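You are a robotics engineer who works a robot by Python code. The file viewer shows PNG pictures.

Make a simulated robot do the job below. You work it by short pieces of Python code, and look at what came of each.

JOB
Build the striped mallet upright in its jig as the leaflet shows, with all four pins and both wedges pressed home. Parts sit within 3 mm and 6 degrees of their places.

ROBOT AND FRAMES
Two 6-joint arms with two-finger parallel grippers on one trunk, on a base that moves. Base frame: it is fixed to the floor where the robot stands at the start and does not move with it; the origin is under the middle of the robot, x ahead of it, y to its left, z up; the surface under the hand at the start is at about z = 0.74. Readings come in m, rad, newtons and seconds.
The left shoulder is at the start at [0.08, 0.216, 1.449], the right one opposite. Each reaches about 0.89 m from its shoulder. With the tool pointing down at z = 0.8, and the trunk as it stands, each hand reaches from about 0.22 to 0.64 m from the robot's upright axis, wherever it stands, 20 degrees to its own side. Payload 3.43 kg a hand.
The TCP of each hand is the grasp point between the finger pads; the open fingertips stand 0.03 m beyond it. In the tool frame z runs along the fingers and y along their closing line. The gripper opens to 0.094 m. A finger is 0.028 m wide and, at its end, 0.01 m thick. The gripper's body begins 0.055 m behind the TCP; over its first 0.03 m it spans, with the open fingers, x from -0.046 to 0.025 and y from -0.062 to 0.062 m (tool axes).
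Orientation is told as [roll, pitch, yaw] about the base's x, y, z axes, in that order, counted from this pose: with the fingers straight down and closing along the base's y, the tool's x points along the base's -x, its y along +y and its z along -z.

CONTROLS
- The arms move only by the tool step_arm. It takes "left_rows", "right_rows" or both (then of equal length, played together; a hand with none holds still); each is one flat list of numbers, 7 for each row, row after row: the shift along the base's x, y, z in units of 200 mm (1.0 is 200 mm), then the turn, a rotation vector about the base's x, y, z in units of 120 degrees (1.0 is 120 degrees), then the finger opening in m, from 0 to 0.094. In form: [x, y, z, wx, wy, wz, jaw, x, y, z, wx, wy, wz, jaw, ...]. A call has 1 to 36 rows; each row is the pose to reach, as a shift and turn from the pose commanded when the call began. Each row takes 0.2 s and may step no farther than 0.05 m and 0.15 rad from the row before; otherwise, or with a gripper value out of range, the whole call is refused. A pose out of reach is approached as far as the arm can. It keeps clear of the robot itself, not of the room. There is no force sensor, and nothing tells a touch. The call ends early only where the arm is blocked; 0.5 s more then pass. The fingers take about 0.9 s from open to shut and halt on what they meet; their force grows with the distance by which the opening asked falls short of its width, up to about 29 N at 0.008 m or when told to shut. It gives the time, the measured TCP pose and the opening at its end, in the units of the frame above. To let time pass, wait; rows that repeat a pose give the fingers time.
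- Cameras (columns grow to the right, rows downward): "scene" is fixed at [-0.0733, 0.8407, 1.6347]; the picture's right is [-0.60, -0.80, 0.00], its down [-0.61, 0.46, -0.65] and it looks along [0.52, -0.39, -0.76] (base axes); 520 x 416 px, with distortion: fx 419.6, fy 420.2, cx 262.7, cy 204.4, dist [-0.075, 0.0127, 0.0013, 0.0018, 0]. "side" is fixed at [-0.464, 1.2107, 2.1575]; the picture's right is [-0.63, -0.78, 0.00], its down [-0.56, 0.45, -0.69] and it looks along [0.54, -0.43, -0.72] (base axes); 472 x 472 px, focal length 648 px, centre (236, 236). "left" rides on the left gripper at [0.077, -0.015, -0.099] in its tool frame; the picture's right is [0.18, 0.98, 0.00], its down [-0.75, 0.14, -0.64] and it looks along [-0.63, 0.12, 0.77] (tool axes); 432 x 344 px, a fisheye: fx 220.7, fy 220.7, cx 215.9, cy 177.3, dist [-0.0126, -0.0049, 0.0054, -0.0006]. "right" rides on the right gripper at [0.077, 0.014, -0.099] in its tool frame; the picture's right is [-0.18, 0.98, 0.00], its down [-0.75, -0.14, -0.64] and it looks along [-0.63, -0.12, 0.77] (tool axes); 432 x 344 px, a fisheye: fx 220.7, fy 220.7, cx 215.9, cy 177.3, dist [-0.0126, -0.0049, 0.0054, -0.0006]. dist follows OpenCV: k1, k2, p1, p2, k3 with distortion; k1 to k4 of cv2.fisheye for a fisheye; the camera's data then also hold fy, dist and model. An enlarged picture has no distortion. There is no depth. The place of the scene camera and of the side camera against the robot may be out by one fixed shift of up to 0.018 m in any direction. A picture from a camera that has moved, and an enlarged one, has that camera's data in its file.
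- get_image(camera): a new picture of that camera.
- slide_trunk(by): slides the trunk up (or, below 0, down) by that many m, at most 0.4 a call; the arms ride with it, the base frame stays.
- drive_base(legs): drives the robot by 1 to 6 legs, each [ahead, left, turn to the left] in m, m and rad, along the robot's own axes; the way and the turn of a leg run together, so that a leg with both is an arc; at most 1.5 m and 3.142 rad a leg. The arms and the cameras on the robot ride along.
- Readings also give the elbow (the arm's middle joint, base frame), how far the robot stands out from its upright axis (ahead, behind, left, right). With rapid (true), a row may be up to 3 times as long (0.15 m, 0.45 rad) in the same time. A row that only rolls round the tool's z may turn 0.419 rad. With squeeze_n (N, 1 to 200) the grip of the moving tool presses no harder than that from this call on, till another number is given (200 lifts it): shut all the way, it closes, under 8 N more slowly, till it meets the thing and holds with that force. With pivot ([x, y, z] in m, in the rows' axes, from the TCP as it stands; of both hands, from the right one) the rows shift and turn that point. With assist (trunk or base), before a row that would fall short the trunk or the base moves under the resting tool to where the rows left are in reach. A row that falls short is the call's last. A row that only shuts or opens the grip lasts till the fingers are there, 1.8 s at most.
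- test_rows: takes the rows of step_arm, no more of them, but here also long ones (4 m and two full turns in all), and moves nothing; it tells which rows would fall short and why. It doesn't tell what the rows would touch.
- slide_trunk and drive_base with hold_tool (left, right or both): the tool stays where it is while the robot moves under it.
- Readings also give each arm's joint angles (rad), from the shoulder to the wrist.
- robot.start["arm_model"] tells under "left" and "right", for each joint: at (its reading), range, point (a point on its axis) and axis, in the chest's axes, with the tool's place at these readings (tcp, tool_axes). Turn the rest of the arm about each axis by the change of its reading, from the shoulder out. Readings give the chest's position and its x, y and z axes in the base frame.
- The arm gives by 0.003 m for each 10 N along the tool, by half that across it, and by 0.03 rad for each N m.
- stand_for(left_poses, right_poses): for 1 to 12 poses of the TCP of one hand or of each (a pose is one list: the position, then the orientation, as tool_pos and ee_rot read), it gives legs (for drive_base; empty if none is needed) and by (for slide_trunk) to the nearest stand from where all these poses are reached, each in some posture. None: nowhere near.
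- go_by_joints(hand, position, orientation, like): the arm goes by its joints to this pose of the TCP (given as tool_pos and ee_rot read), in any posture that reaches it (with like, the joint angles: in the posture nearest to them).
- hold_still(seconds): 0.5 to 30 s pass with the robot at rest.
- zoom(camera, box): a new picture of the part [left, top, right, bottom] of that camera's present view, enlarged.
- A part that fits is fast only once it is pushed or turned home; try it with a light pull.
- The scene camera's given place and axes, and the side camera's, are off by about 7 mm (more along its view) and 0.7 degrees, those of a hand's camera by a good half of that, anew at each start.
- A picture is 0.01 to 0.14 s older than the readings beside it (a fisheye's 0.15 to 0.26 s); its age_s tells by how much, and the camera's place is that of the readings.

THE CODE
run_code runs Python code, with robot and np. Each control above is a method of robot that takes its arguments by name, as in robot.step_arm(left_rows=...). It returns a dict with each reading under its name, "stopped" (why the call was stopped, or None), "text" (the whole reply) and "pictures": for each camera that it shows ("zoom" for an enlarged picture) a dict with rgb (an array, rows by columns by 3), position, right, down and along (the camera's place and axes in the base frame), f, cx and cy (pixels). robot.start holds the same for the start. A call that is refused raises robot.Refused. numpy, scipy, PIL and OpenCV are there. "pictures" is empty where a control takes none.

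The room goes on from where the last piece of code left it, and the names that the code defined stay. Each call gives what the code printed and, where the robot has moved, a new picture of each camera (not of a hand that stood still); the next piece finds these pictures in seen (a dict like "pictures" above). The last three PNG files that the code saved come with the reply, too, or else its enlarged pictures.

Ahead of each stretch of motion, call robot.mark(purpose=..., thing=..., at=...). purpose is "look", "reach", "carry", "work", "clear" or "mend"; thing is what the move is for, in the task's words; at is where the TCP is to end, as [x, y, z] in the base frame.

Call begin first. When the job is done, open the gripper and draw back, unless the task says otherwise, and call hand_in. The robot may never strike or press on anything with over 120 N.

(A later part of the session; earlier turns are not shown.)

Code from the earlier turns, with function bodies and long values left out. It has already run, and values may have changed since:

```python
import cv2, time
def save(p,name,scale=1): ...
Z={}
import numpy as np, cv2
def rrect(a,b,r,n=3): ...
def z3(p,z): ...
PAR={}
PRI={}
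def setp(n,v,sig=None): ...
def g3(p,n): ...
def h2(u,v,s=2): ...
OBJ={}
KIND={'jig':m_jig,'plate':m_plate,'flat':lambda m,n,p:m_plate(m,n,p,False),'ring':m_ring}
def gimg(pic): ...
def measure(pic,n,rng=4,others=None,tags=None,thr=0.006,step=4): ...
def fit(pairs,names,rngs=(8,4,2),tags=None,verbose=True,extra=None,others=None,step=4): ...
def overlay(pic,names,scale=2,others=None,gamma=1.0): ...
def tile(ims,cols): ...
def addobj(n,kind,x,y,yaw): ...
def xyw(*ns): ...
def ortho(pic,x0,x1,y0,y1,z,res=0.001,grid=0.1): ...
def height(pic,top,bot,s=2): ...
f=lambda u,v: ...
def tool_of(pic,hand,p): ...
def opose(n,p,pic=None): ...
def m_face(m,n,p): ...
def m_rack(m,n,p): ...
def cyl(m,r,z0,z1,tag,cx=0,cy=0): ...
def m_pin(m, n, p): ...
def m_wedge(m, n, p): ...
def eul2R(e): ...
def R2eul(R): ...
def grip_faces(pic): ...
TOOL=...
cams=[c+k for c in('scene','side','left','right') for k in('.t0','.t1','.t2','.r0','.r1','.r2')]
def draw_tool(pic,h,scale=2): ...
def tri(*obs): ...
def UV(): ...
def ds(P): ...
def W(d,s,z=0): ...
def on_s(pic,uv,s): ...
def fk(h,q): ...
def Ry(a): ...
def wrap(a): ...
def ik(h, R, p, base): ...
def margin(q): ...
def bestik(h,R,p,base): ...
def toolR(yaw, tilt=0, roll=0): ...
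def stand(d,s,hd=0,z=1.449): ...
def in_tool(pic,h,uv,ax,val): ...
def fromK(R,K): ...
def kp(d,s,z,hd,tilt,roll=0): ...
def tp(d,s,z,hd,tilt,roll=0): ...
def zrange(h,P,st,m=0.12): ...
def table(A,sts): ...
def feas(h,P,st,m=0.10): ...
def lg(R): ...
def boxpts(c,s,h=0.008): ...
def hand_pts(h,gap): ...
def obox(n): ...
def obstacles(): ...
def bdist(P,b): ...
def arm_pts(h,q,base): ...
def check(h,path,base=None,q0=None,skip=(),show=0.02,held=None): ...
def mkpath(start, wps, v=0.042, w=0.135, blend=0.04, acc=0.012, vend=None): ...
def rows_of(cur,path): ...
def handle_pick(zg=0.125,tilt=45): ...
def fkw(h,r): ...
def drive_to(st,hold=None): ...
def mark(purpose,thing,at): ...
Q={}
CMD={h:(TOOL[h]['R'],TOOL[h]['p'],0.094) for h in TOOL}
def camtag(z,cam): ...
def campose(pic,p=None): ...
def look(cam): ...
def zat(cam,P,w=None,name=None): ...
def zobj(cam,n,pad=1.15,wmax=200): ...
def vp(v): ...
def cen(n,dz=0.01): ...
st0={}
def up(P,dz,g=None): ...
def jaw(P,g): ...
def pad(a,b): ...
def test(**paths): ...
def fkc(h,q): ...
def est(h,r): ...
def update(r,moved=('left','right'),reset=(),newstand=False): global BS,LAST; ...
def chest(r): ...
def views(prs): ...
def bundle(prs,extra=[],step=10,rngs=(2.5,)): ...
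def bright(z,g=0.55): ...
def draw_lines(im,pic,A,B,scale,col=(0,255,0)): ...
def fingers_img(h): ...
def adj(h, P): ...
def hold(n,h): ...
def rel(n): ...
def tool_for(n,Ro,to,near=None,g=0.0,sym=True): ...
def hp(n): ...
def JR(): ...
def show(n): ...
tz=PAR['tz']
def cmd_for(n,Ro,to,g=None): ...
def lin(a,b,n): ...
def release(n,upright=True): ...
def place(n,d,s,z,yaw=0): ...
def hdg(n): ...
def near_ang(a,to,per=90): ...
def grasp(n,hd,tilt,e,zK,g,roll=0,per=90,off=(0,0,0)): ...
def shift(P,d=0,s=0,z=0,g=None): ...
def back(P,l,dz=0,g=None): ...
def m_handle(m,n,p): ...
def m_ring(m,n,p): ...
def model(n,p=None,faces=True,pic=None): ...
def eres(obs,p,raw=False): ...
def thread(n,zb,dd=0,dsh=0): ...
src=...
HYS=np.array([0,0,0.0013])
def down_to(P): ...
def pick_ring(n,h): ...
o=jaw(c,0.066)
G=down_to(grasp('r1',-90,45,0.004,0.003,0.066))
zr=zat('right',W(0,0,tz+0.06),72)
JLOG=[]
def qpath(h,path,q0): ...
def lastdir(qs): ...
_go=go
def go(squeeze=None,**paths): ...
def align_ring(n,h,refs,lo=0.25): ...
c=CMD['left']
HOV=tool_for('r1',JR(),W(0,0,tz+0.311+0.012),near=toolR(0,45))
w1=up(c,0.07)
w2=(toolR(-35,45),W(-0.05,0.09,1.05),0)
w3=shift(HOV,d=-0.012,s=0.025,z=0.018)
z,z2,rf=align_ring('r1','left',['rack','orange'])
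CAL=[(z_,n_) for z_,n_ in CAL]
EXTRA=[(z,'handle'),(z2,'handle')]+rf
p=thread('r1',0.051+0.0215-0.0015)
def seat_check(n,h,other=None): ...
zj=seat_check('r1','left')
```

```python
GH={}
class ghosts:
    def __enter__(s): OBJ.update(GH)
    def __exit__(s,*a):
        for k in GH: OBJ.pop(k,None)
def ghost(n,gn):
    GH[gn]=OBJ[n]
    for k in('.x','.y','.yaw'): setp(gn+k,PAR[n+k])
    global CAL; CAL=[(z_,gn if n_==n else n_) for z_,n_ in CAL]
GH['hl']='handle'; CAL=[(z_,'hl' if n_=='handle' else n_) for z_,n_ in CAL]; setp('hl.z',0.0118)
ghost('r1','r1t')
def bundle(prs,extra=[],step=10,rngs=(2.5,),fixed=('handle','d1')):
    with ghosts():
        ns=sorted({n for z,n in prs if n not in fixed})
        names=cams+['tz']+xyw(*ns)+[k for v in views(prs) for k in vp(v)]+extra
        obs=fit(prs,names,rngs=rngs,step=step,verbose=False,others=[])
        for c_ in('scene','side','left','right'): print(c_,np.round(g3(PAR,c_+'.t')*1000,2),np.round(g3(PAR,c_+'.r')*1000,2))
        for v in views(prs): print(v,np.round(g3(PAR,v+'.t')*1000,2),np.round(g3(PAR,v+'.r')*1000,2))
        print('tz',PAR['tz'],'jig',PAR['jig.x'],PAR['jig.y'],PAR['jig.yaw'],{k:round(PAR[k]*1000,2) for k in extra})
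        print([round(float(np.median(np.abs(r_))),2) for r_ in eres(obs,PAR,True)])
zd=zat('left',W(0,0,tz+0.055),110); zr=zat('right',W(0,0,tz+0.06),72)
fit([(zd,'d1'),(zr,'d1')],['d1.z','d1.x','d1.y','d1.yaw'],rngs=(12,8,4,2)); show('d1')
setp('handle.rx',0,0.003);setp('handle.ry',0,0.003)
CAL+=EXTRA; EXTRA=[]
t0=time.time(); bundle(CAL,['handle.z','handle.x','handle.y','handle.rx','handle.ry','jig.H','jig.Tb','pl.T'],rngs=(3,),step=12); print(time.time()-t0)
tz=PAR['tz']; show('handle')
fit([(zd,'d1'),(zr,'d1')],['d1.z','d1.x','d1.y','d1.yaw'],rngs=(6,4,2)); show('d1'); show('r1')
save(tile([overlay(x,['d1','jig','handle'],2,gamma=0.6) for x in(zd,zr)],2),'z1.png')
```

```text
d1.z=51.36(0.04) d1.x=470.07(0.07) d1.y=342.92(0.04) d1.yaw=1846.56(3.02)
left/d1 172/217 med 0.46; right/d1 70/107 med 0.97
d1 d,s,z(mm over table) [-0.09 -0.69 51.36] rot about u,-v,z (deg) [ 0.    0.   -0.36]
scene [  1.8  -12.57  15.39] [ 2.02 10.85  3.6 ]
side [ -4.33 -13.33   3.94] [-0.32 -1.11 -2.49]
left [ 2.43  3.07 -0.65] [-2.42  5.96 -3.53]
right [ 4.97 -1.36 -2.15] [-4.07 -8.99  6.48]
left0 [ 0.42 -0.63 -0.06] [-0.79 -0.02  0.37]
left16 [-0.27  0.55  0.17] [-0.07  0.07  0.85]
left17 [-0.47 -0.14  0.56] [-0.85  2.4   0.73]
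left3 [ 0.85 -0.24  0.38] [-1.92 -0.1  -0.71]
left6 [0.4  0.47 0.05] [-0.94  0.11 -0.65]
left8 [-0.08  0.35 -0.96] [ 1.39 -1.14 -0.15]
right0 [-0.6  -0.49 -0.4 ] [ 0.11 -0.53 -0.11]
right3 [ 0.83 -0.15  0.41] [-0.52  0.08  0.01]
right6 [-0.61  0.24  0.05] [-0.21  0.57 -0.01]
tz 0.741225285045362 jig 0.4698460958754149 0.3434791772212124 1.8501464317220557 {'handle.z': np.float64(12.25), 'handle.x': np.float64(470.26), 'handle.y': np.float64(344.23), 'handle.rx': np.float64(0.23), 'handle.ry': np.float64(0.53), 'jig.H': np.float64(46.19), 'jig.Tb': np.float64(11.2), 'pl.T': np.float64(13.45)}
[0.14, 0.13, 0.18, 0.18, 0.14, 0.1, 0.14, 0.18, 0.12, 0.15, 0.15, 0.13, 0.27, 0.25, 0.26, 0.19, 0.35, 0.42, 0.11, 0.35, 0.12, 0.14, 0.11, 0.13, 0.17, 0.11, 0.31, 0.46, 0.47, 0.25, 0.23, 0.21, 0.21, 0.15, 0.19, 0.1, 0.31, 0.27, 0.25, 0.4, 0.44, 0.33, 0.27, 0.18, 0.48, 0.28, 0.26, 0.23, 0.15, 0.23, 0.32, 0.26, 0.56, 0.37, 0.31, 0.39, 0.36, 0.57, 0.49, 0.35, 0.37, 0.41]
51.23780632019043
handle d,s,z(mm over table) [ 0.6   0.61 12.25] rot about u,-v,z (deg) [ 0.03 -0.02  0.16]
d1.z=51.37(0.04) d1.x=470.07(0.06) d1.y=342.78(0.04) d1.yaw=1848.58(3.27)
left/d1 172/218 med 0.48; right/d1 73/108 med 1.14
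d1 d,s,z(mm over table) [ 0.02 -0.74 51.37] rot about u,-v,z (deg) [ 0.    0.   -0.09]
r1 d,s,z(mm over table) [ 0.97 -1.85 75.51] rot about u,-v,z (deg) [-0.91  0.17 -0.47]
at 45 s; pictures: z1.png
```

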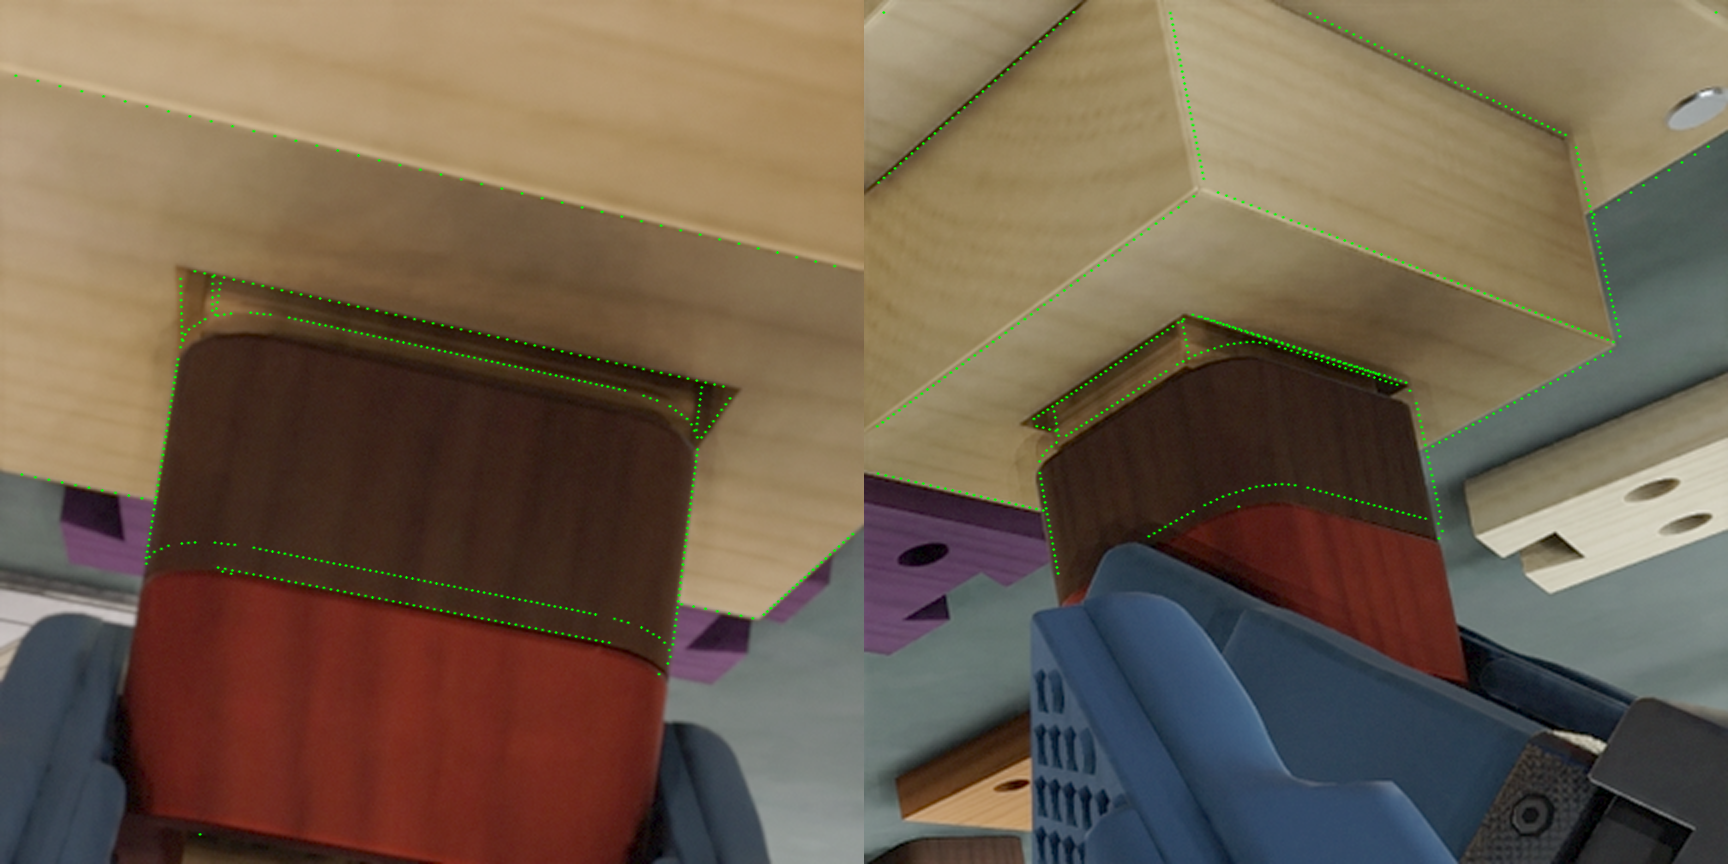

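```python
RZ=[0.0533+0.0219*k for k in range(5)]; setp('hd.bl',0.041); setp('hd.L',0.3005)
place('d1',0,0,RZ[0]); place('r1',0,0,RZ[1]); place('handle',0,0,0.0122); ghost('d2','d2t')
c=CMD['left']; o=up(c,0.002,0.068)
G=grasp('d2',13,45,0.004,0.0035,0.066)
w1=shift(o,d=-0.06,z=0.02); w2=(toolR(4,45),W(-0.04,0.14,0.87),0.068); w3=back(G,0.03,0.045,0.068)
p=mkpath(o,[w1,w2,w3,jaw(G,0.068)],vend=(0.01,0.008)); check('left',p,show=0.025)
```

```text
left rows 18 unreach [] margin 0.44  dq 0.19 | table:tip 3@17, r1:tip 7@0, d1:tip 8@0, d2:tip 8@17, handle1:tip 15@0, orange:cam 23@17
at 45 s; pictures: none, as the robot has not moved
```

```python
mark('clear','first red ring',w1[1]); r=go(left=[o])
mark('reach','second dark ring',G[1]); r=go(left=p+[jaw(G,0)])
pick_ring('d2','left')
z=zobj('left','d2'); fit([(z,'d2')],hp('d2'),rngs=(12,8,4,3)); show('d2')
assert 0.047<TOOL['left']['gap']<0.053
c=CMD['left']
HOV=tool_for('d2',JR(),W(0,0,tz+0.3127+0.012),near=toolR(0,45))
w1=up(c,0.06); w2=(toolR(4,45),W(0.03,0.11,1.06),0); w3=shift(HOV,s=0.035,z=0.016)
p=mkpath(c,[w1,w2,w3,HOV],blend=0.05,vend=(0.004,0.005)); check('left',p,show=0.03)
```

```text
left est-cmd [-0.6 -1.2  0.7] [ 3.  -2.9  0.6] read-fk [-0.8 -0.4  0.1] gap 0.0680
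t 46.1 stopped None base [-0.453  0.257] hd -31.8 trunk 1.4000
  qerr [-4.  3. -3. -4. -4.  3.] dir [ 0.  -0.3  1.   0.3 -1.  -1. ]
left est-cmd [ 1.4 -1.  -1.4] [ 1.3 -1.7 -0.6] read-fk [ 0.8  0.6 -1. ] gap 0.0499
t 51.3 stopped None base [-0.453  0.257] hd -31.8 trunk 1.4000
  qerr [ -2.   9. -19. -14.   7.  17.] dir [ 1.  1. -1. -1.  1.  1.]
d2.ht0=1.10(0.03) d2.ht1=-0.04(0.08) d2.ht2=-0.00(0.02) d2.hr0=-4.83(0.59) d2.hr1=0.18(1.07) d2.hr2=-4.70(3.32)
left/d2 420/425 med 0.28
d2 d,s,z(mm over table) [306.67 263.89  -0.  ] rot about u,-v,z (deg) [ 0.28  0.02 12.82]
left rows 17 unreach [] margin 0.10 (14, array([-0.73,  0.28,  0.  ,  2.04, -0.81, -1.91,  0.84])) dq 0.20 | table:held 12@0, handle2:held 12@16, table:tip 14@0, handle2:tip 15@16
at 51 s; pictures: scene, left, side, 174_zoom.png
```

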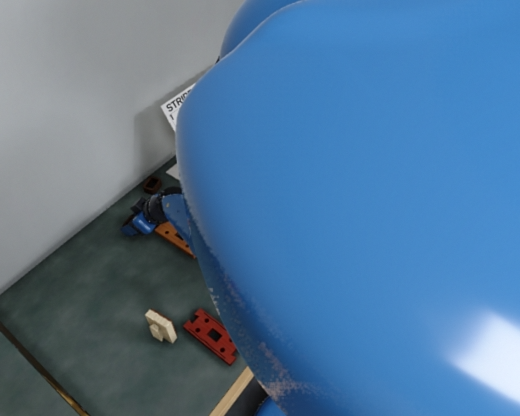

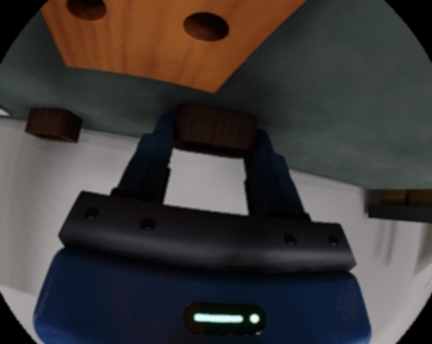

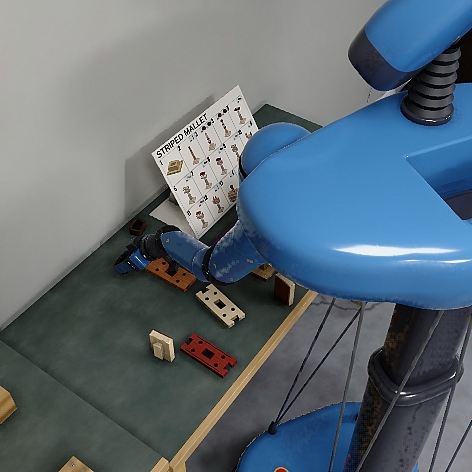

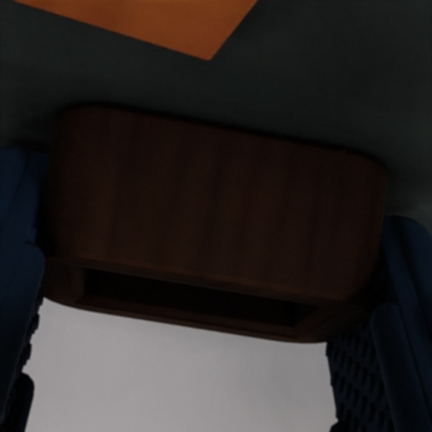

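```python
mark('carry','second dark ring',HOV[1]-[0,0,0.227])
r=go(left=p)
z,z2,rf=align_ring('d2','left',['rack','orange'])
```

```text
left est-cmd [-0.6 -0.9  1. ] [ 2.5  0.9 -3.8] read-fk [-0.2  0.1 -1. ] gap 0.0499
t 55.2 stopped None base [-0.453  0.257] hd -31.8 trunk 1.4000
  qerr [-2.  3.  0. -1. -3. -5.] dir [-1.   1.  -1.   0.3  1.   1. ]
d2.ht0=0.94(0.03) d2.ht1=-2.19(0.08) d2.ht2=0.50(0.02) d2.hr0=-7.81(0.55) d2.hr1=-0.83(1.05) d2.hr2=-12.97(3.00)
left/d2 423/436 med 0.29
d2 d,s,z(mm over table) [ -1.88  -0.25 326.42] rot about u,-v,z (deg) [ 0.12  0.07 -0.29]
left20.t0=0.64(0.06) left20.t1=-0.53(0.02) left20.t2=0.10(0.05) left20.r0=-0.65(0.10) left20.r1=-2.81(0.15) left20.r2=7.96(0.14)
left/handle 454/465 med 0.47; left/handle 481/483 med 0.45; left/rack 201/212 med 0.30; left/orange 346/346 med 0.29
d2 d,s,z(mm over table) [ -2.41  -1.19 326.32] rot about u,-v,z (deg) [ 0.03 -0.02 -0.23]
at 55 s; pictures: scene, left, side, z1.png
```

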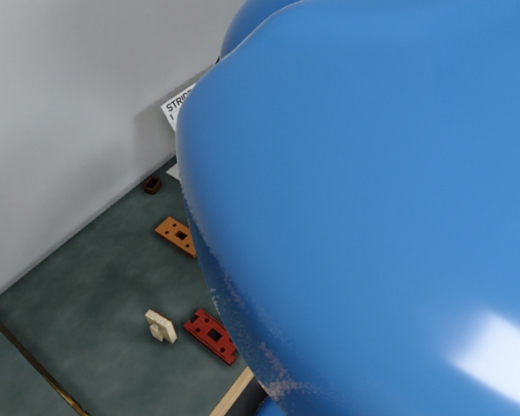

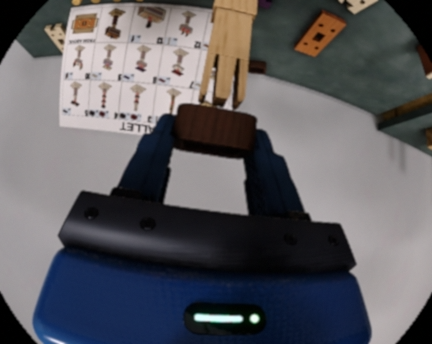

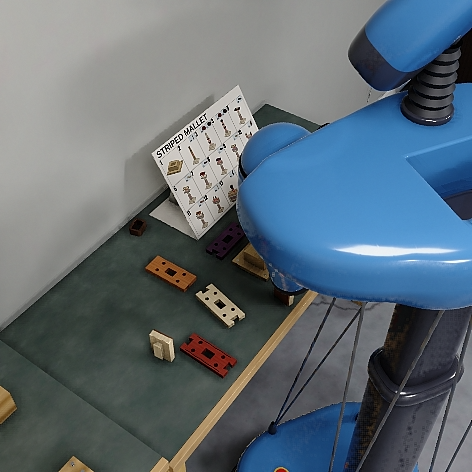

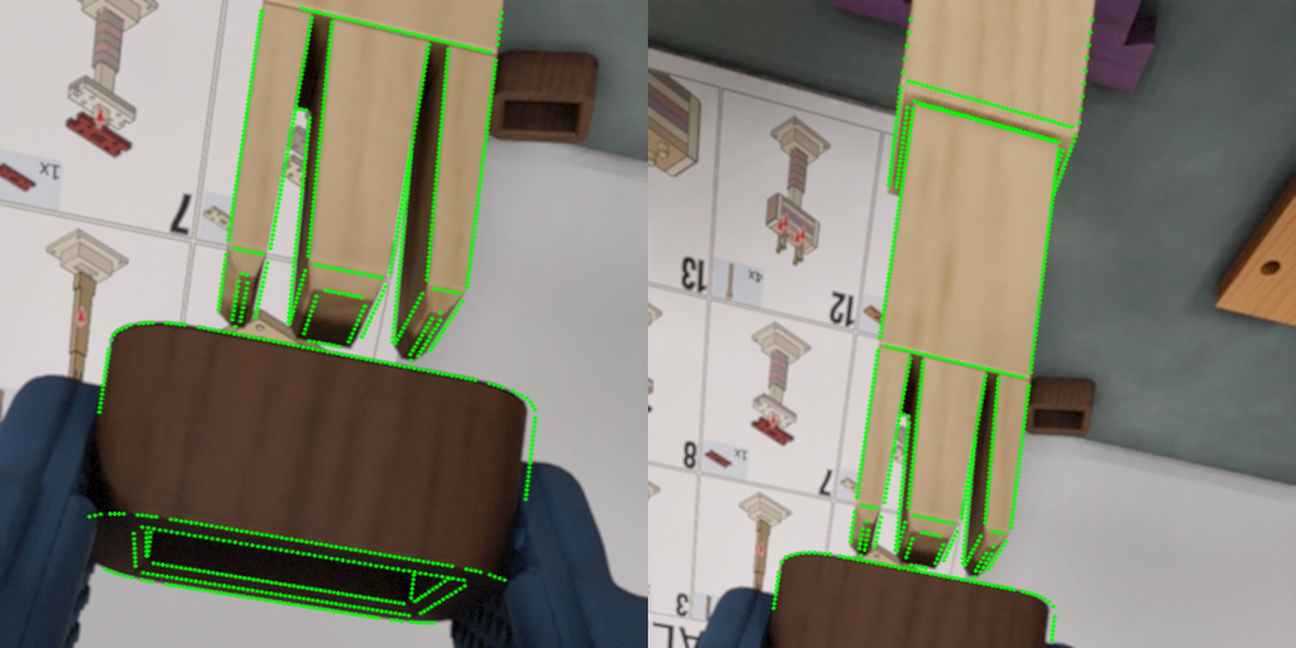

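```python
PAR['d2.ht1']=-0.0002; PAR['d2.hr2']=-0.003; PAR['d2.ht2']=0.0001; show('d2')
p=thread('d2',RZ[2]); check('left',p,show=0.02,skip=('handle1','handle2'))
r=go(left=p)
zj=seat_check('d2','left')
```

```text
d2 d,s,z(mm over table) [ -0.42  -1.17 325.93] rot about u,-v,z (deg) [ 0.03 -0.01  0.34]
left rows 17 unreach [] margin 0.13 (0, array([-0.74,  0.31,  0.  ,  1.96, -0.8 , -1.88,  0.88])) dq 0.07 | r1:held -2@16, r1:tip -0@16, d1:held 20@16
left est-cmd [ 0.3 -0.2  2.9] [ 4.  -2.6  3.2] read-fk [-0.4  0.3  0.1] gap 0.0499
t 58.8 stopped None base [-0.453  0.257] hd -31.8 trunk 1.4000
  qerr [-1.  3.  4. -4. -9. -3.] dir [ 0.5  0.4 -1.  -1.   1.   1. ]
d2 d,s,z(mm over table) [-2.59 -0.07 97.63] rot about u,-v,z (deg) [ 1.82 -0.31  0.48]
at 59 s; pictures: scene, left, side, z1.png
```

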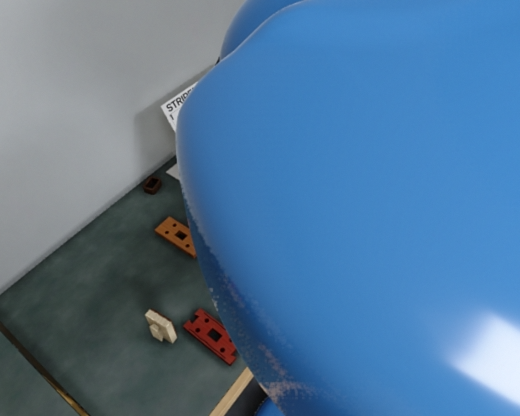

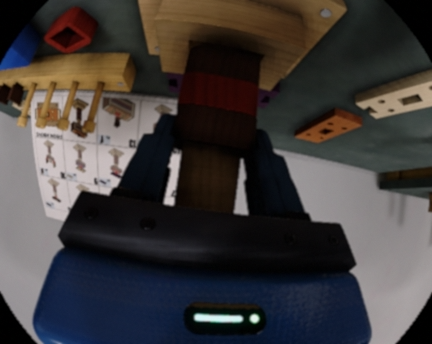

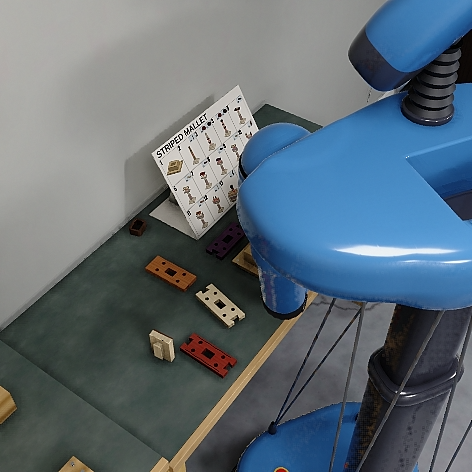

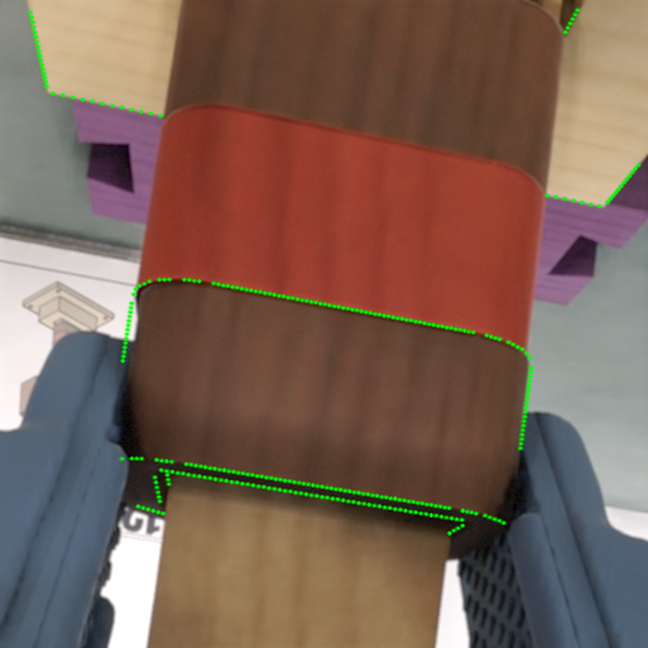

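```python
place('d2',0,0,RZ[2]); ghost('r2','r2t'); ghost('d3','d3t')
fit([(zobj('right','r2'),'r2'),(Z['sc_r2'],'r2'),(Z['sd_r2'],'r2')],xyw('r2'),rngs=(4,2),others=[])
c=CMD['left']; o=up(c,0.002,0.068)
G3=grasp('d3',-74,48,0.006,0.0035,0.052)
for zt in(1.12,1.15,1.17,1.2): print(zt,np.round(ik('left',G3[0],G3[1],np.r_[BS[:3],zt])[0],2))
LW=up(G3,0.25+0.045)
w1=shift(o,d=-0.06,z=0.02); w2=(toolR(-25,46),W(-0.02,0.15,0.95),0.052)
pl_=mkpath(o,[w1,w2,LW]); q=check('left',pl_,show=0.03)
check('left',[up(LW,-0.25)]+lin(up(LW,-0.25),G3,4),base=np.r_[BS[:3],1.15],q0=q,show=0.03)
G=grasp('r2',26,42,0.005,0.0035,0.066)
pr_=mkpath(CMD['right'],[back(G,0.02,0.04),G],vend=(0.01,0.008)); check('right',pr_,show=0.03)
```

```text
r2.x=530.00(0.02) r2.y=197.66(0.02) r2.yaw=-831.44(1.19)
right/r2 449/451 med 0.44; scene/r2 187/187 med 0.51; side/r2 187/188 med 0.52
1.12 [ 0.38  0.8   0.    0.94  0.75 -1.36 -1.13]
1.15 [ 0.38  0.8   0.    0.85  0.77 -1.29 -1.2 ]
1.17 [ 0.38  0.81  0.    0.77  0.78 -1.24 -1.25]
1.2 [ 0.38  0.84  0.    0.62  0.82 -1.16 -1.34]
left rows 18 unreach [] margin 0.37  dq 0.29 | d2:tip 8@0, r1:tip 9@0, wall:tip 10@17, handle1:tip 15@0, d1:tip 28@0
left rows 5 unreach [] margin 0.55  dq 0.04 | table:tip 4@4, d3:tip 6@4, wall:tip 10@0
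right rows 7 unreach [] margin 0.47  dq 0.16 | bin:fing -6@6, table:tip 3@6, r2:tip 7@6, rack:tip 27@6
at 59 s; pictures: 188_zoom.png
```

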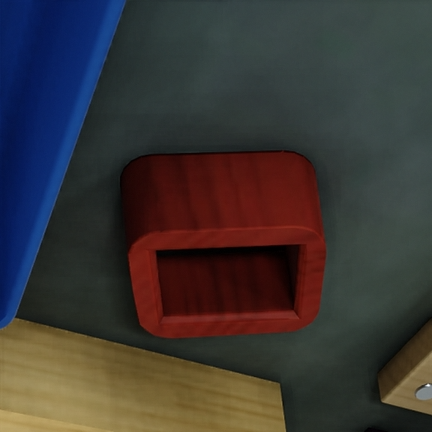

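```python
def m_bin(m,n,p):
    o=rrect(p['bn.a'],p['bn.b'],p['bn.r'],3); m.loop(z3(o,p['bn.h']),'rim')
KIND['bin']=m_bin; P=W(-0.033,-0.32); addobj('binr','bin',P[0],P[1],np.degrees(PAR['jig.yaw']))
for k,v_ in dict(a=.222,b=.142,r=.012,h=.038).items(): setp('bn.'+k,v_)
zb1=zat('right',W(0.0,-0.215,tz+0.035),150); zb0=camtag(dict(Z['sc_bin']),'scene'); zb0['tool']=Z['sc_jig']['tool']
zb2=Z['r_leaf']; keep=dict(TOOL); TOOL.update(st0); camtag(zb2,'right'); zb2.pop('_g',None); TOOL.update(keep)
X,e=tri((zb0,h2(173,482)),(zb2,h2(130,137))); print(ds(X),e)
fit([(zb0,'binr'),(zb1,'binr'),(zb2,'binr')],xyw('binr')+['bn.a','bn.b','bn.h'],rngs=(12,8,4,2),others=[])
print(ds(opose('binr',PAR)[1]),np.degrees(PAR['binr.yaw']-PAR['jig.yaw']),'left wall s',ds(opose('binr',PAR)[1])[1]+PAR['bn.a']/2)
save(tile([overlay(x,['binr'],1,others=[]) for x in(zb0,zb1,zb2)],3),'z1.png',1.2)
del OBJ['binr']
zf=zat('right',TOOL['right']['p']+TOOL['right']['R']@[0.014,-0.055,0.0],80,'z2.png')
```

```text
[ 0.0341 -0.2131  0.7808] 0.0005933652596611488
binr.x=526.93(0.06) binr.y=26.76(0.06) binr.yaw=1850.01(0.65) bn.a=216.49(0.14) bn.b=136.38(0.10) bn.h=40.71(0.07)
scene/binr 199/199 med 0.23; right/binr 100/101 med 0.11; right/binr 30/30 med 0.59
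[-0.0325 -0.3202  0.7412] -0.007724628799840811 left wall s -0.21194145181219107
at 59 s; pictures: z1.png, z2.png
```

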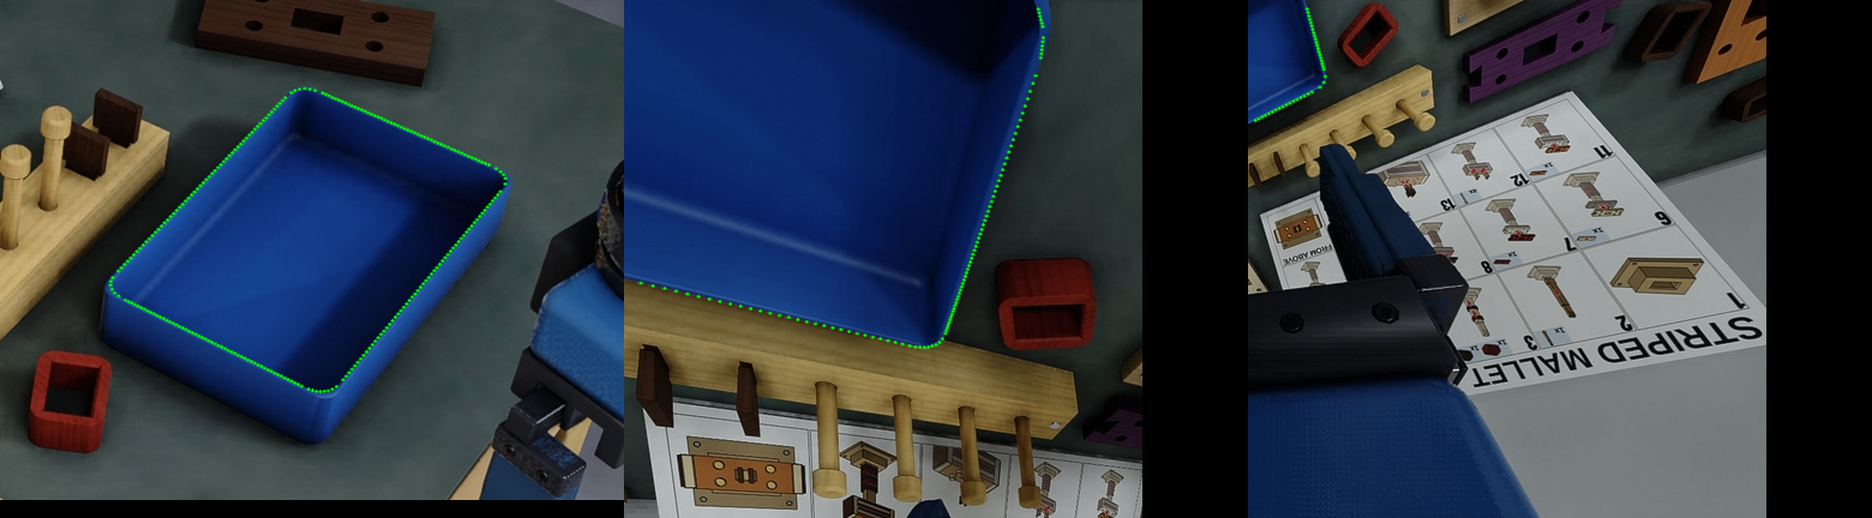

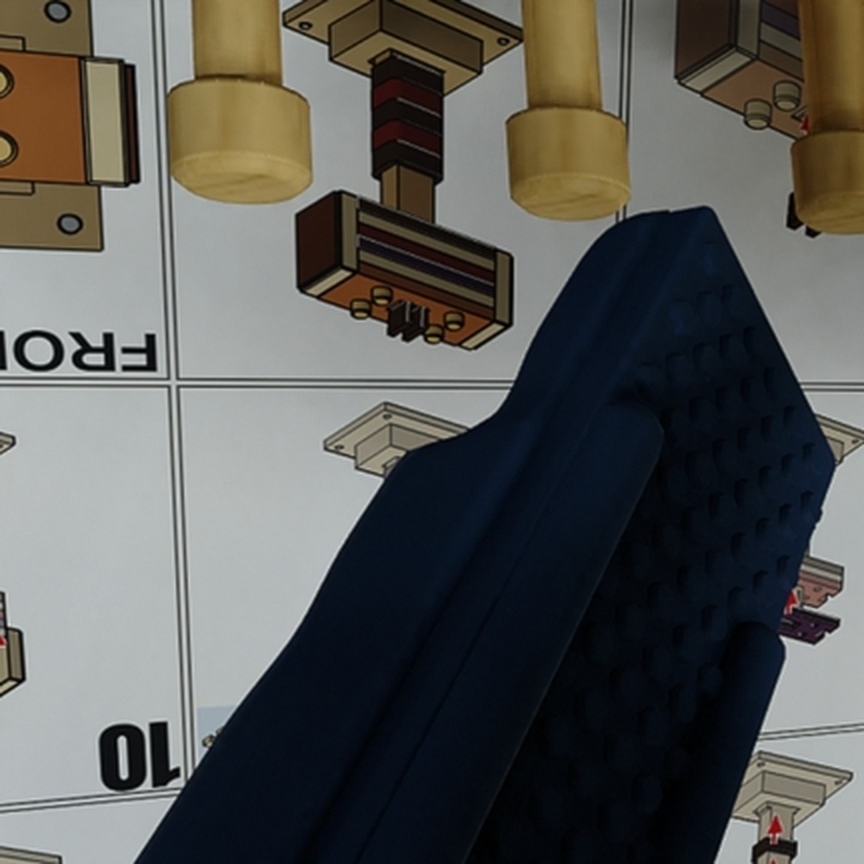

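```python
for uv in [(620,222),(560,290),(500,412),(410,452),(300,640),(140,858),(712,208),(660,430)]: print(in_tool(zf,'right',h2(*uv),0,0.014)-[0,-0.047,0])
src=open('lib6.py').read().replace("O['bin']=(B,W(-.033,-.32,tz+.019),np.array([.072,.112,.019]))","O['bin']=(B,W(-.0325,-.3202,tz+.0204),np.array([.0682,.1083,.0204]))").replace("add(boxpts([0,s*(gap/2+.0075),-.0275],[.03,.015,.055]),'fing')","add(boxpts([0,s*(gap/2+.0075),-.0255],[.028,.015,.059],.005),'fing')")
open('lib6.py','w').write(src); exec(src)
print(ds(opose('r2',PAR)[1]))
for tilt,e,zk in[(42,0.005,0.008),(42,0.005,0.011),(44,0.003,0.011),(40,0.007,0.010)]:
    G=grasp('r2',26,tilt,e,zk,0.058); print(tilt,e,zk,'bump %.1f'%(1000*(0.085*np.sin(np.radians(tilt))-0.06*np.cos(np.radians(tilt))+e-0.012)),end=' '); check('right',[G],show=0.03)
```

```text
[ 0.014  -0.0083  0.0292]
[ 0.014  -0.0101  0.0196]
[ 0.014  -0.0088  0.0035]
[ 0.014  -0.0144  0.0002]
[ 0.014  -0.0134 -0.0189]
[ 0.014  -0.0148 -0.0358]
[ 0.014  -0.0001  0.0287]
[ 0.014   0.0052 -0.0021]
[ 0.0176 -0.1568  0.7412]
42 0.005 0.008 bump 5.3 right rows 1 unreach [] margin 0.51  dq 0.62 | bin:fing 1@0, r2:tip 3@0, table:tip 8@0, rack:tip 29@0
42 0.005 0.011 bump 5.3 right rows 1 unreach [] margin 0.53  dq 0.61 | bin:fing 1@0, r2:tip 3@0, table:tip 11@0, rack:tip 29@0
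44 0.003 0.011 bump 6.9 right rows 1 unreach [] margin 0.51  dq 0.62 | bin:fing 2@0, r2:tip 3@0, table:tip 11@0, rack:tip 28@0
40 0.007 0.01 bump 3.7 right rows 1 unreach [] margin 0.54  dq 0.60 | bin:fing 1@0, r2:tip 3@0, table:tip 10@0
at 59 s; pictures: none, as the robot has not moved
```

```python
G=grasp('r2',26,44,0.003,0.012,0.057); G=(G[0],G[1]+0.0005*G[0][:,1],G[2])
Pt,Tt=hand_pts('right',0.057); dd=bdist(Pt@G[0].T+G[1],obstacles()['bin']); print({t:round(dd[Tt==t].min()*1000,1) for t in set(Tt)})
HV=up(G,0.018)
pr_=mkpath(CMD['right'],[up(HV,0.03),HV],vend=(0.004,0.005)); check('right',pr_,show=0.03)
mark('clear','second dark ring',w1[1]); r=go(left=[o])
mark('reach','second red ring',G[1]); r=go(left=pl_,right=pr_)
v=TOOL['right']['view']; rf=[(zobj('right',n),n) for n in('r2','rack','jig')]
fit(rf,vp(v),rngs=(10,6,3))
Rt,pt=tool_of({'tool':TOOL},'right',PAR); print('tool err (tool axes)',np.round(Rt.T@(pt-HV[1])*1000,1),np.round((pt-HV[1])*1000,1))
save(tile([overlay(x,[n],1,gamma=0.7) for x,n in rf],3),'z1.png')
```

```text
{np.str_('bump'): np.float64(63.8), np.str_('cam'): np.float64(9.6), np.str_('tip'): np.float64(10.5), np.str_('body'): np.float64(24.7), np.str_('fing'): np.float64(2.8), np.str_('wrist'): np.float64(55.3)}
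right rows 7 unreach [] margin 0.47  dq 0.15 | r2:tip 9@6, bin:fing 11@6, table:tip 30@6
left est-cmd [-0.9  0.7 -0.9] [ 3.3 -3.2  4.3] read-fk [-0.1 -0.7 -1.4] gap 0.0679
t 59.7 stopped None base [-0.453  0.257] hd -31.8 trunk 1.4000
  qerr [-2. -1. -2. -6. -3.  6.] dir [ 0.  -0.2  1.   0.2 -1.  -1. ]
left est-cmd [ 0.2 -0.3 -1. ] [-2.6  4.6 -1.1] read-fk [ 0.6  2.  -1. ] gap 0.0519
right est-cmd [ 0.3  1.5 -0.4] [1.8 2.3 2. ] read-fk [-0.4  0.5 -1.5] gap 0.0570
t 63.8 stopped None base [-0.453  0.257] hd -31.8 trunk 1.4000
  qerr [-1.  3. -7.  2. -0.  1.] dir [ 1.  1. -1.  1.  1. -1.]
  qerr [-3.  2. -3. -1. -1.  2.] dir [-1.  1. -1.  1.  1. -1.]
right23.t0=-0.12(0.05) right23.t1=-0.77(0.04) right23.t2=0.49(0.03) right23.r0=0.22(0.39) right23.r1=-2.54(0.48) right23.r2=0.86(0.39)
right/r2 501/502 med 0.58; right/rack 119/143 med 0.39; right/jig 276/276 med 0.46
tool err (tool axes) [-0.5  0.4  0.4] [0.2 0.8 0.1]
at 64 s; pictures: scene, right, left, side, z1.png
```

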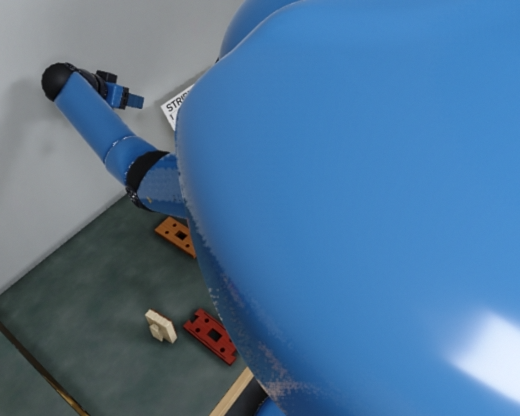

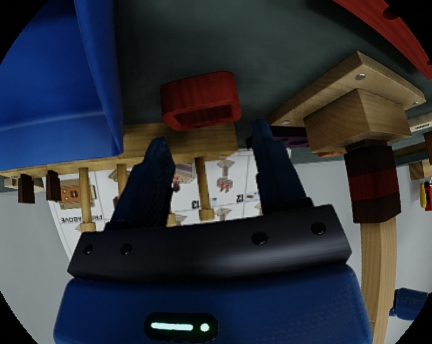

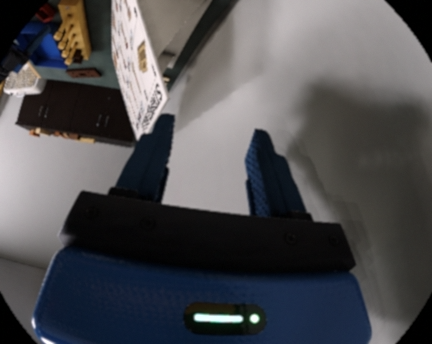

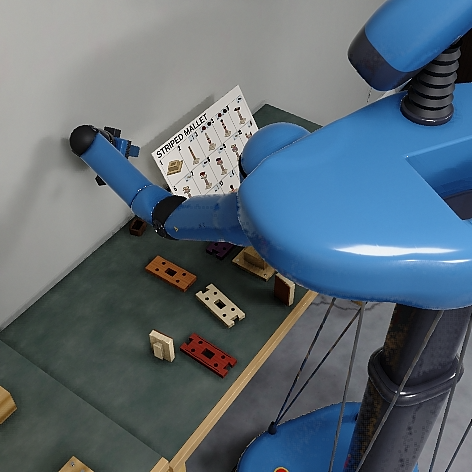

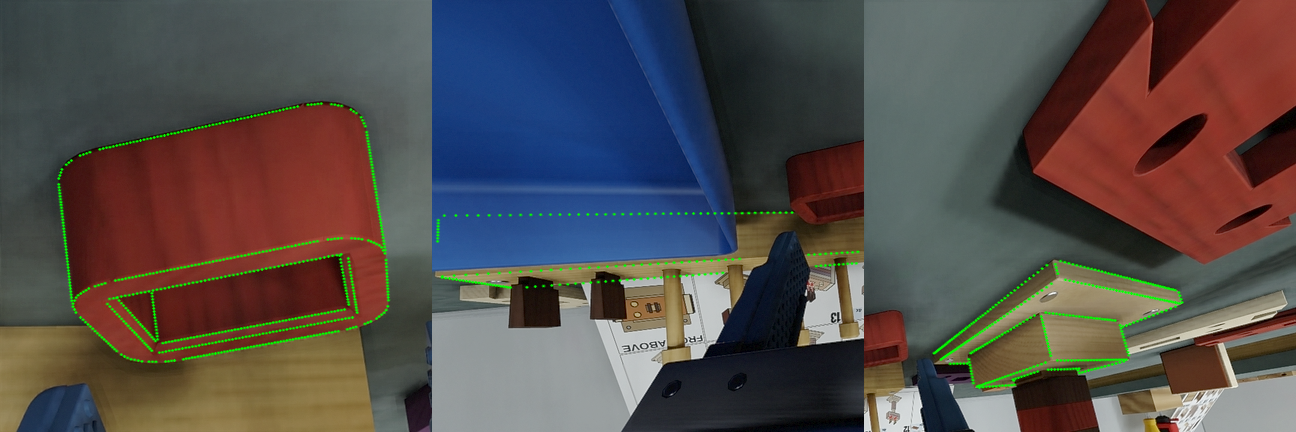

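```python
CAL+=[(rf[0][0],'r2t'),rf[2]]
c=CMD['right']; G=up(c,-0.019)
r=go(right=[up(c,-0.006),up(c,-0.013),up(c,-0.0175),G,jaw(G,0)])
pick_ring('r2','right')
z=zobj('right','r2'); fit([(z,'r2')],hp('r2'),rngs=(12,8,4,3)); show('r2')
save(overlay(z,['r2'],1,gamma=0.6),'z1.png')
c=CMD['right']
HOV=tool_for('r2',JR(),W(0,0,tz+0.3127+0.012),near=toolR(0,45))
w1=up(c,0.08); w2=(toolR(12,44),W(-0.02,-0.10,1.06),0); w3=shift(HOV,s=-0.035,z=0.016)
p=mkpath(c,[w1,w2,w3,HOV],blend=0.05,vend=(0.004,0.005)); check('right',p,show=0.03)
```

```text
right est-cmd [0.1 0.3 0.6] [-0.5 -1.7  1.2] read-fk [-1.1  1.6 -1.8] gap 0.0502
t 65.6 stopped None base [-0.453  0.257] hd -31.8 trunk 1.4000
  qerr [ 0. -1.  5. -1. -2.  1.] dir [ 0.  1. -1.  1.  1. -1.]
r2.ht0=-0.96(0.03) r2.ht1=-1.17(0.08) r2.ht2=0.47(0.03) r2.hr0=-5.13(0.63) r2.hr1=7.02(0.96) r2.hr2=20.27(2.26)
right/r2 449/470 med 0.44
r2 d,s,z(mm over table) [  16.14 -156.41    0.47] rot about u,-v,z (deg) [ 0.38 -0.33 27.52]
right rows 13 unreach [] margin 0.35  dq 0.20 | table:held 11@0, handle2:held 12@12, bin:cam 18@0, table:tip 22@0, bin:held 23@0, handle2:tip 24@12
at 66 s; pictures: scene, right, side, z1.png
```

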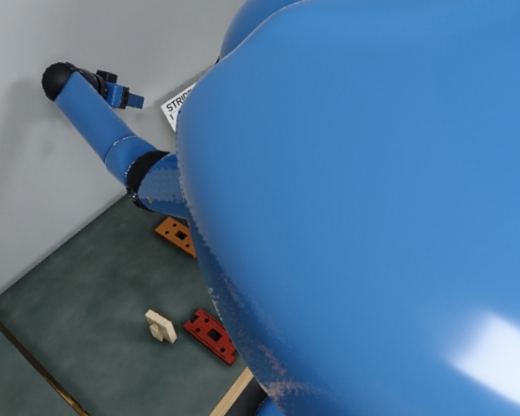

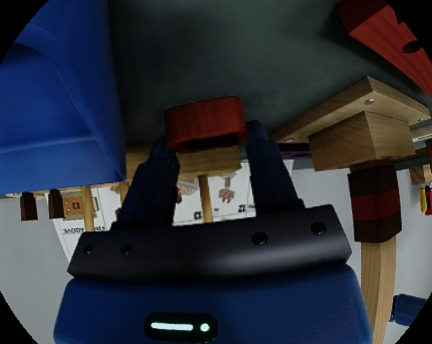

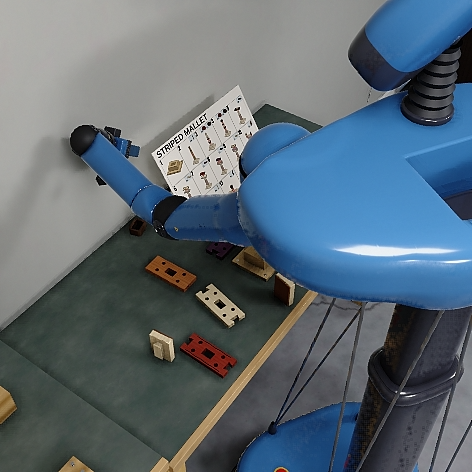

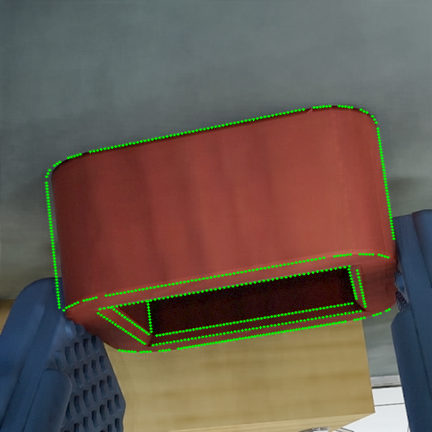

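```python
for k in('r2.ht1','r2.hr2','r2.hr1','r2.hr0'): PAR[k]*=0.4
HOV=tool_for('r2',JR(),W(0,0,tz+0.3127+0.012),near=toolR(0,45)); w3=shift(HOV,s=-0.035,z=0.016)
p=mkpath(c,[w1,w2,w3,HOV],blend=0.05,vend=(0.004,0.005))
mark('carry','second red ring',HOV[1]-[0,0,0.205])
r=go(right=p); keep={k:PAR[k] for k in hp('r2')}
z,z2,rf=align_ring('r2','right',['rack','purple']); print(keep)
```

```text
right est-cmd [-0.9 -0.6  0.4] [-1.1  5.2  2.7] read-fk [ 1.3 -0.7 -1.2] gap 0.0502
t 68.6 stopped None base [-0.453  0.257] hd -31.8 trunk 1.4000
  qerr [  2.   2.   4.   3. -11.  -3.] dir [-1.  -1.   0.2 -1.   1.   1. ]
r2.ht0=-0.86(0.03) r2.ht1=1.27(0.07) r2.ht2=-0.16(0.02) r2.hr0=-1.16(0.57) r2.hr1=1.81(1.02) r2.hr2=4.91(3.06)
right/r2 460/461 med 0.44
r2 d,s,z(mm over table) [  1.1   -1.97 325.63] rot about u,-v,z (deg) [ 0.19  0.14 -0.06]
right25.t0=-0.25(0.08) right25.t1=-2.60(0.03) right25.t2=1.36(0.06) right25.r0=0.02(0.27) right25.r1=-4.05(0.24) right25.r2=1.53(0.35)
right/handle 505/506 med 0.51; right/handle 539/540 med 0.39; right/rack 157/160 med 0.20; right/purple 18/18 med 0.55
r2 d,s,z(mm over table) [ -0.34  -2.86 325.78] rot about u,-v,z (deg) [0.03 0.1  0.06]
{'r2.ht0': np.float64(-0.0009606151323901801), 'r2.ht1': np.float64(-0.00046793884343700475), 'r2.ht2': np.float64(0.0004651371631508299), 'r2.hr0': np.float64(-0.002052751442073161), 'r2.hr1': np.float64(0.0028065025741109495), 'r2.hr2': np.float64(0.008106131802870729)}
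at 69 s; pictures: scene, right, side, z1.png
```

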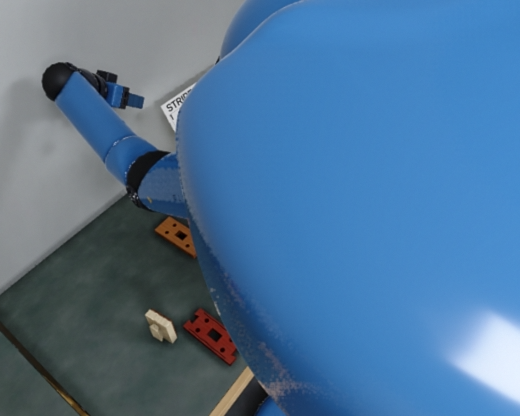

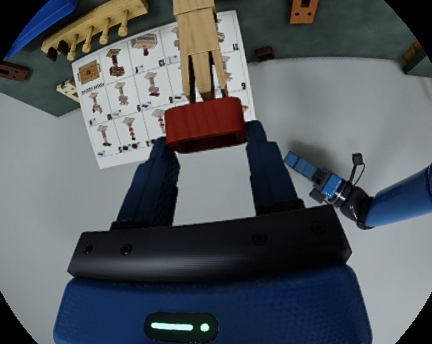

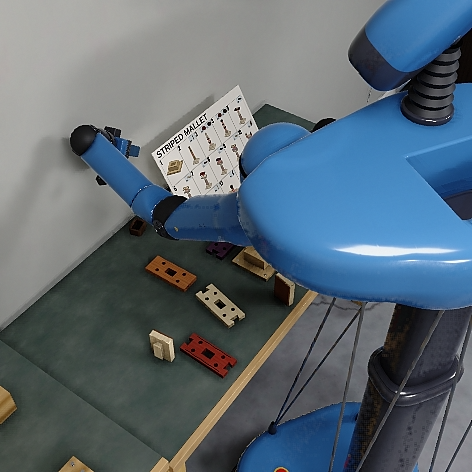

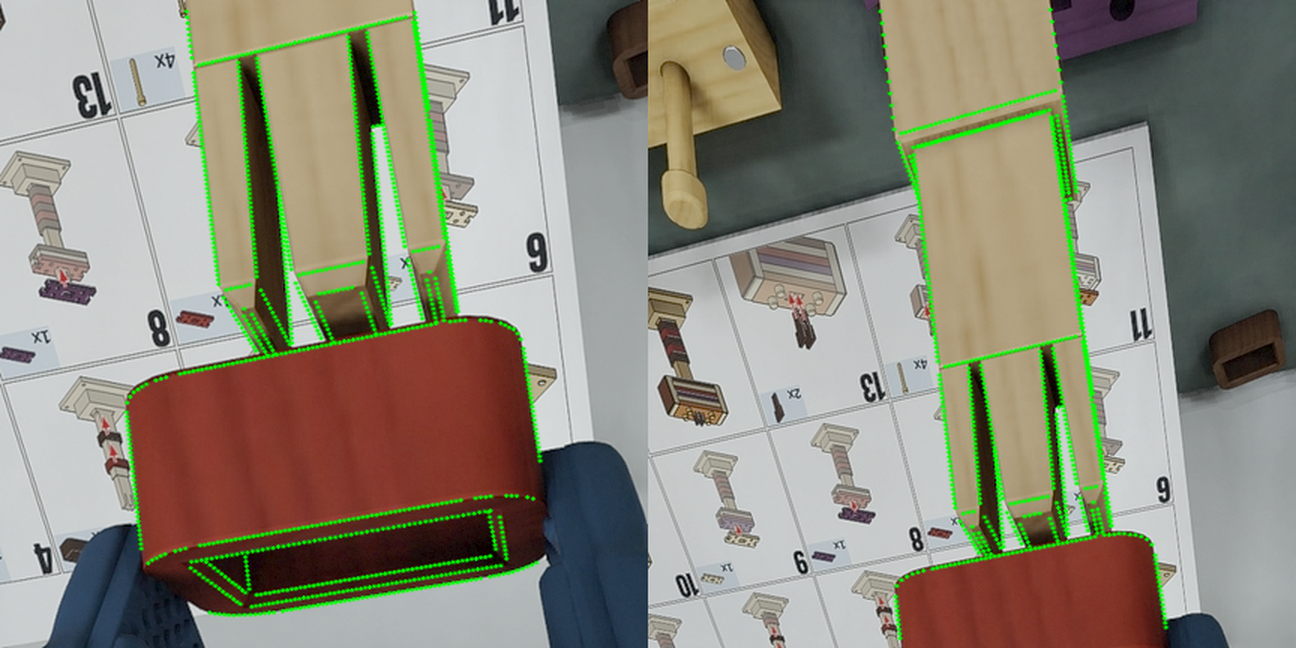

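```python
for k in vp(TOOL['right']['view']): PAR[k]*=0.2
PAR['r2.ht1']=0.0002; show('r2')
p=thread('r2',RZ[3]); check('right',p,show=0.02,skip=('handle1','handle2'))
r=go(right=p)
zj=seat_check('r2','right')
```

```text
r2 d,s,z(mm over table) [ -0.78  -0.89 324.65] rot about u,-v,z (deg) [ 0.21  0.05 -0.01]
right rows 16 unreach [] margin 0.36  dq 0.07 | d2:held -2@15, d2:tip 10@15
right est-cmd [ 1.3 -0.8  2.7] [-1.2 -1.5 -2. ] read-fk [-0.2 -0.1  0.6] gap 0.0502
t 72.0 stopped None base [-0.453  0.257] hd -31.8 trunk 1.4000
  qerr [ 2.  3.  4. -1. -6.  0.] dir [-0.5 -1.  -1.   1.   1.  -1. ]
r2 d,s,z(mm over table) [ -0.31   0.38 120.59] rot about u,-v,z (deg) [ 1.79 -0.33  0.4 ]
at 72 s; pictures: scene, right, side, z1.png
```

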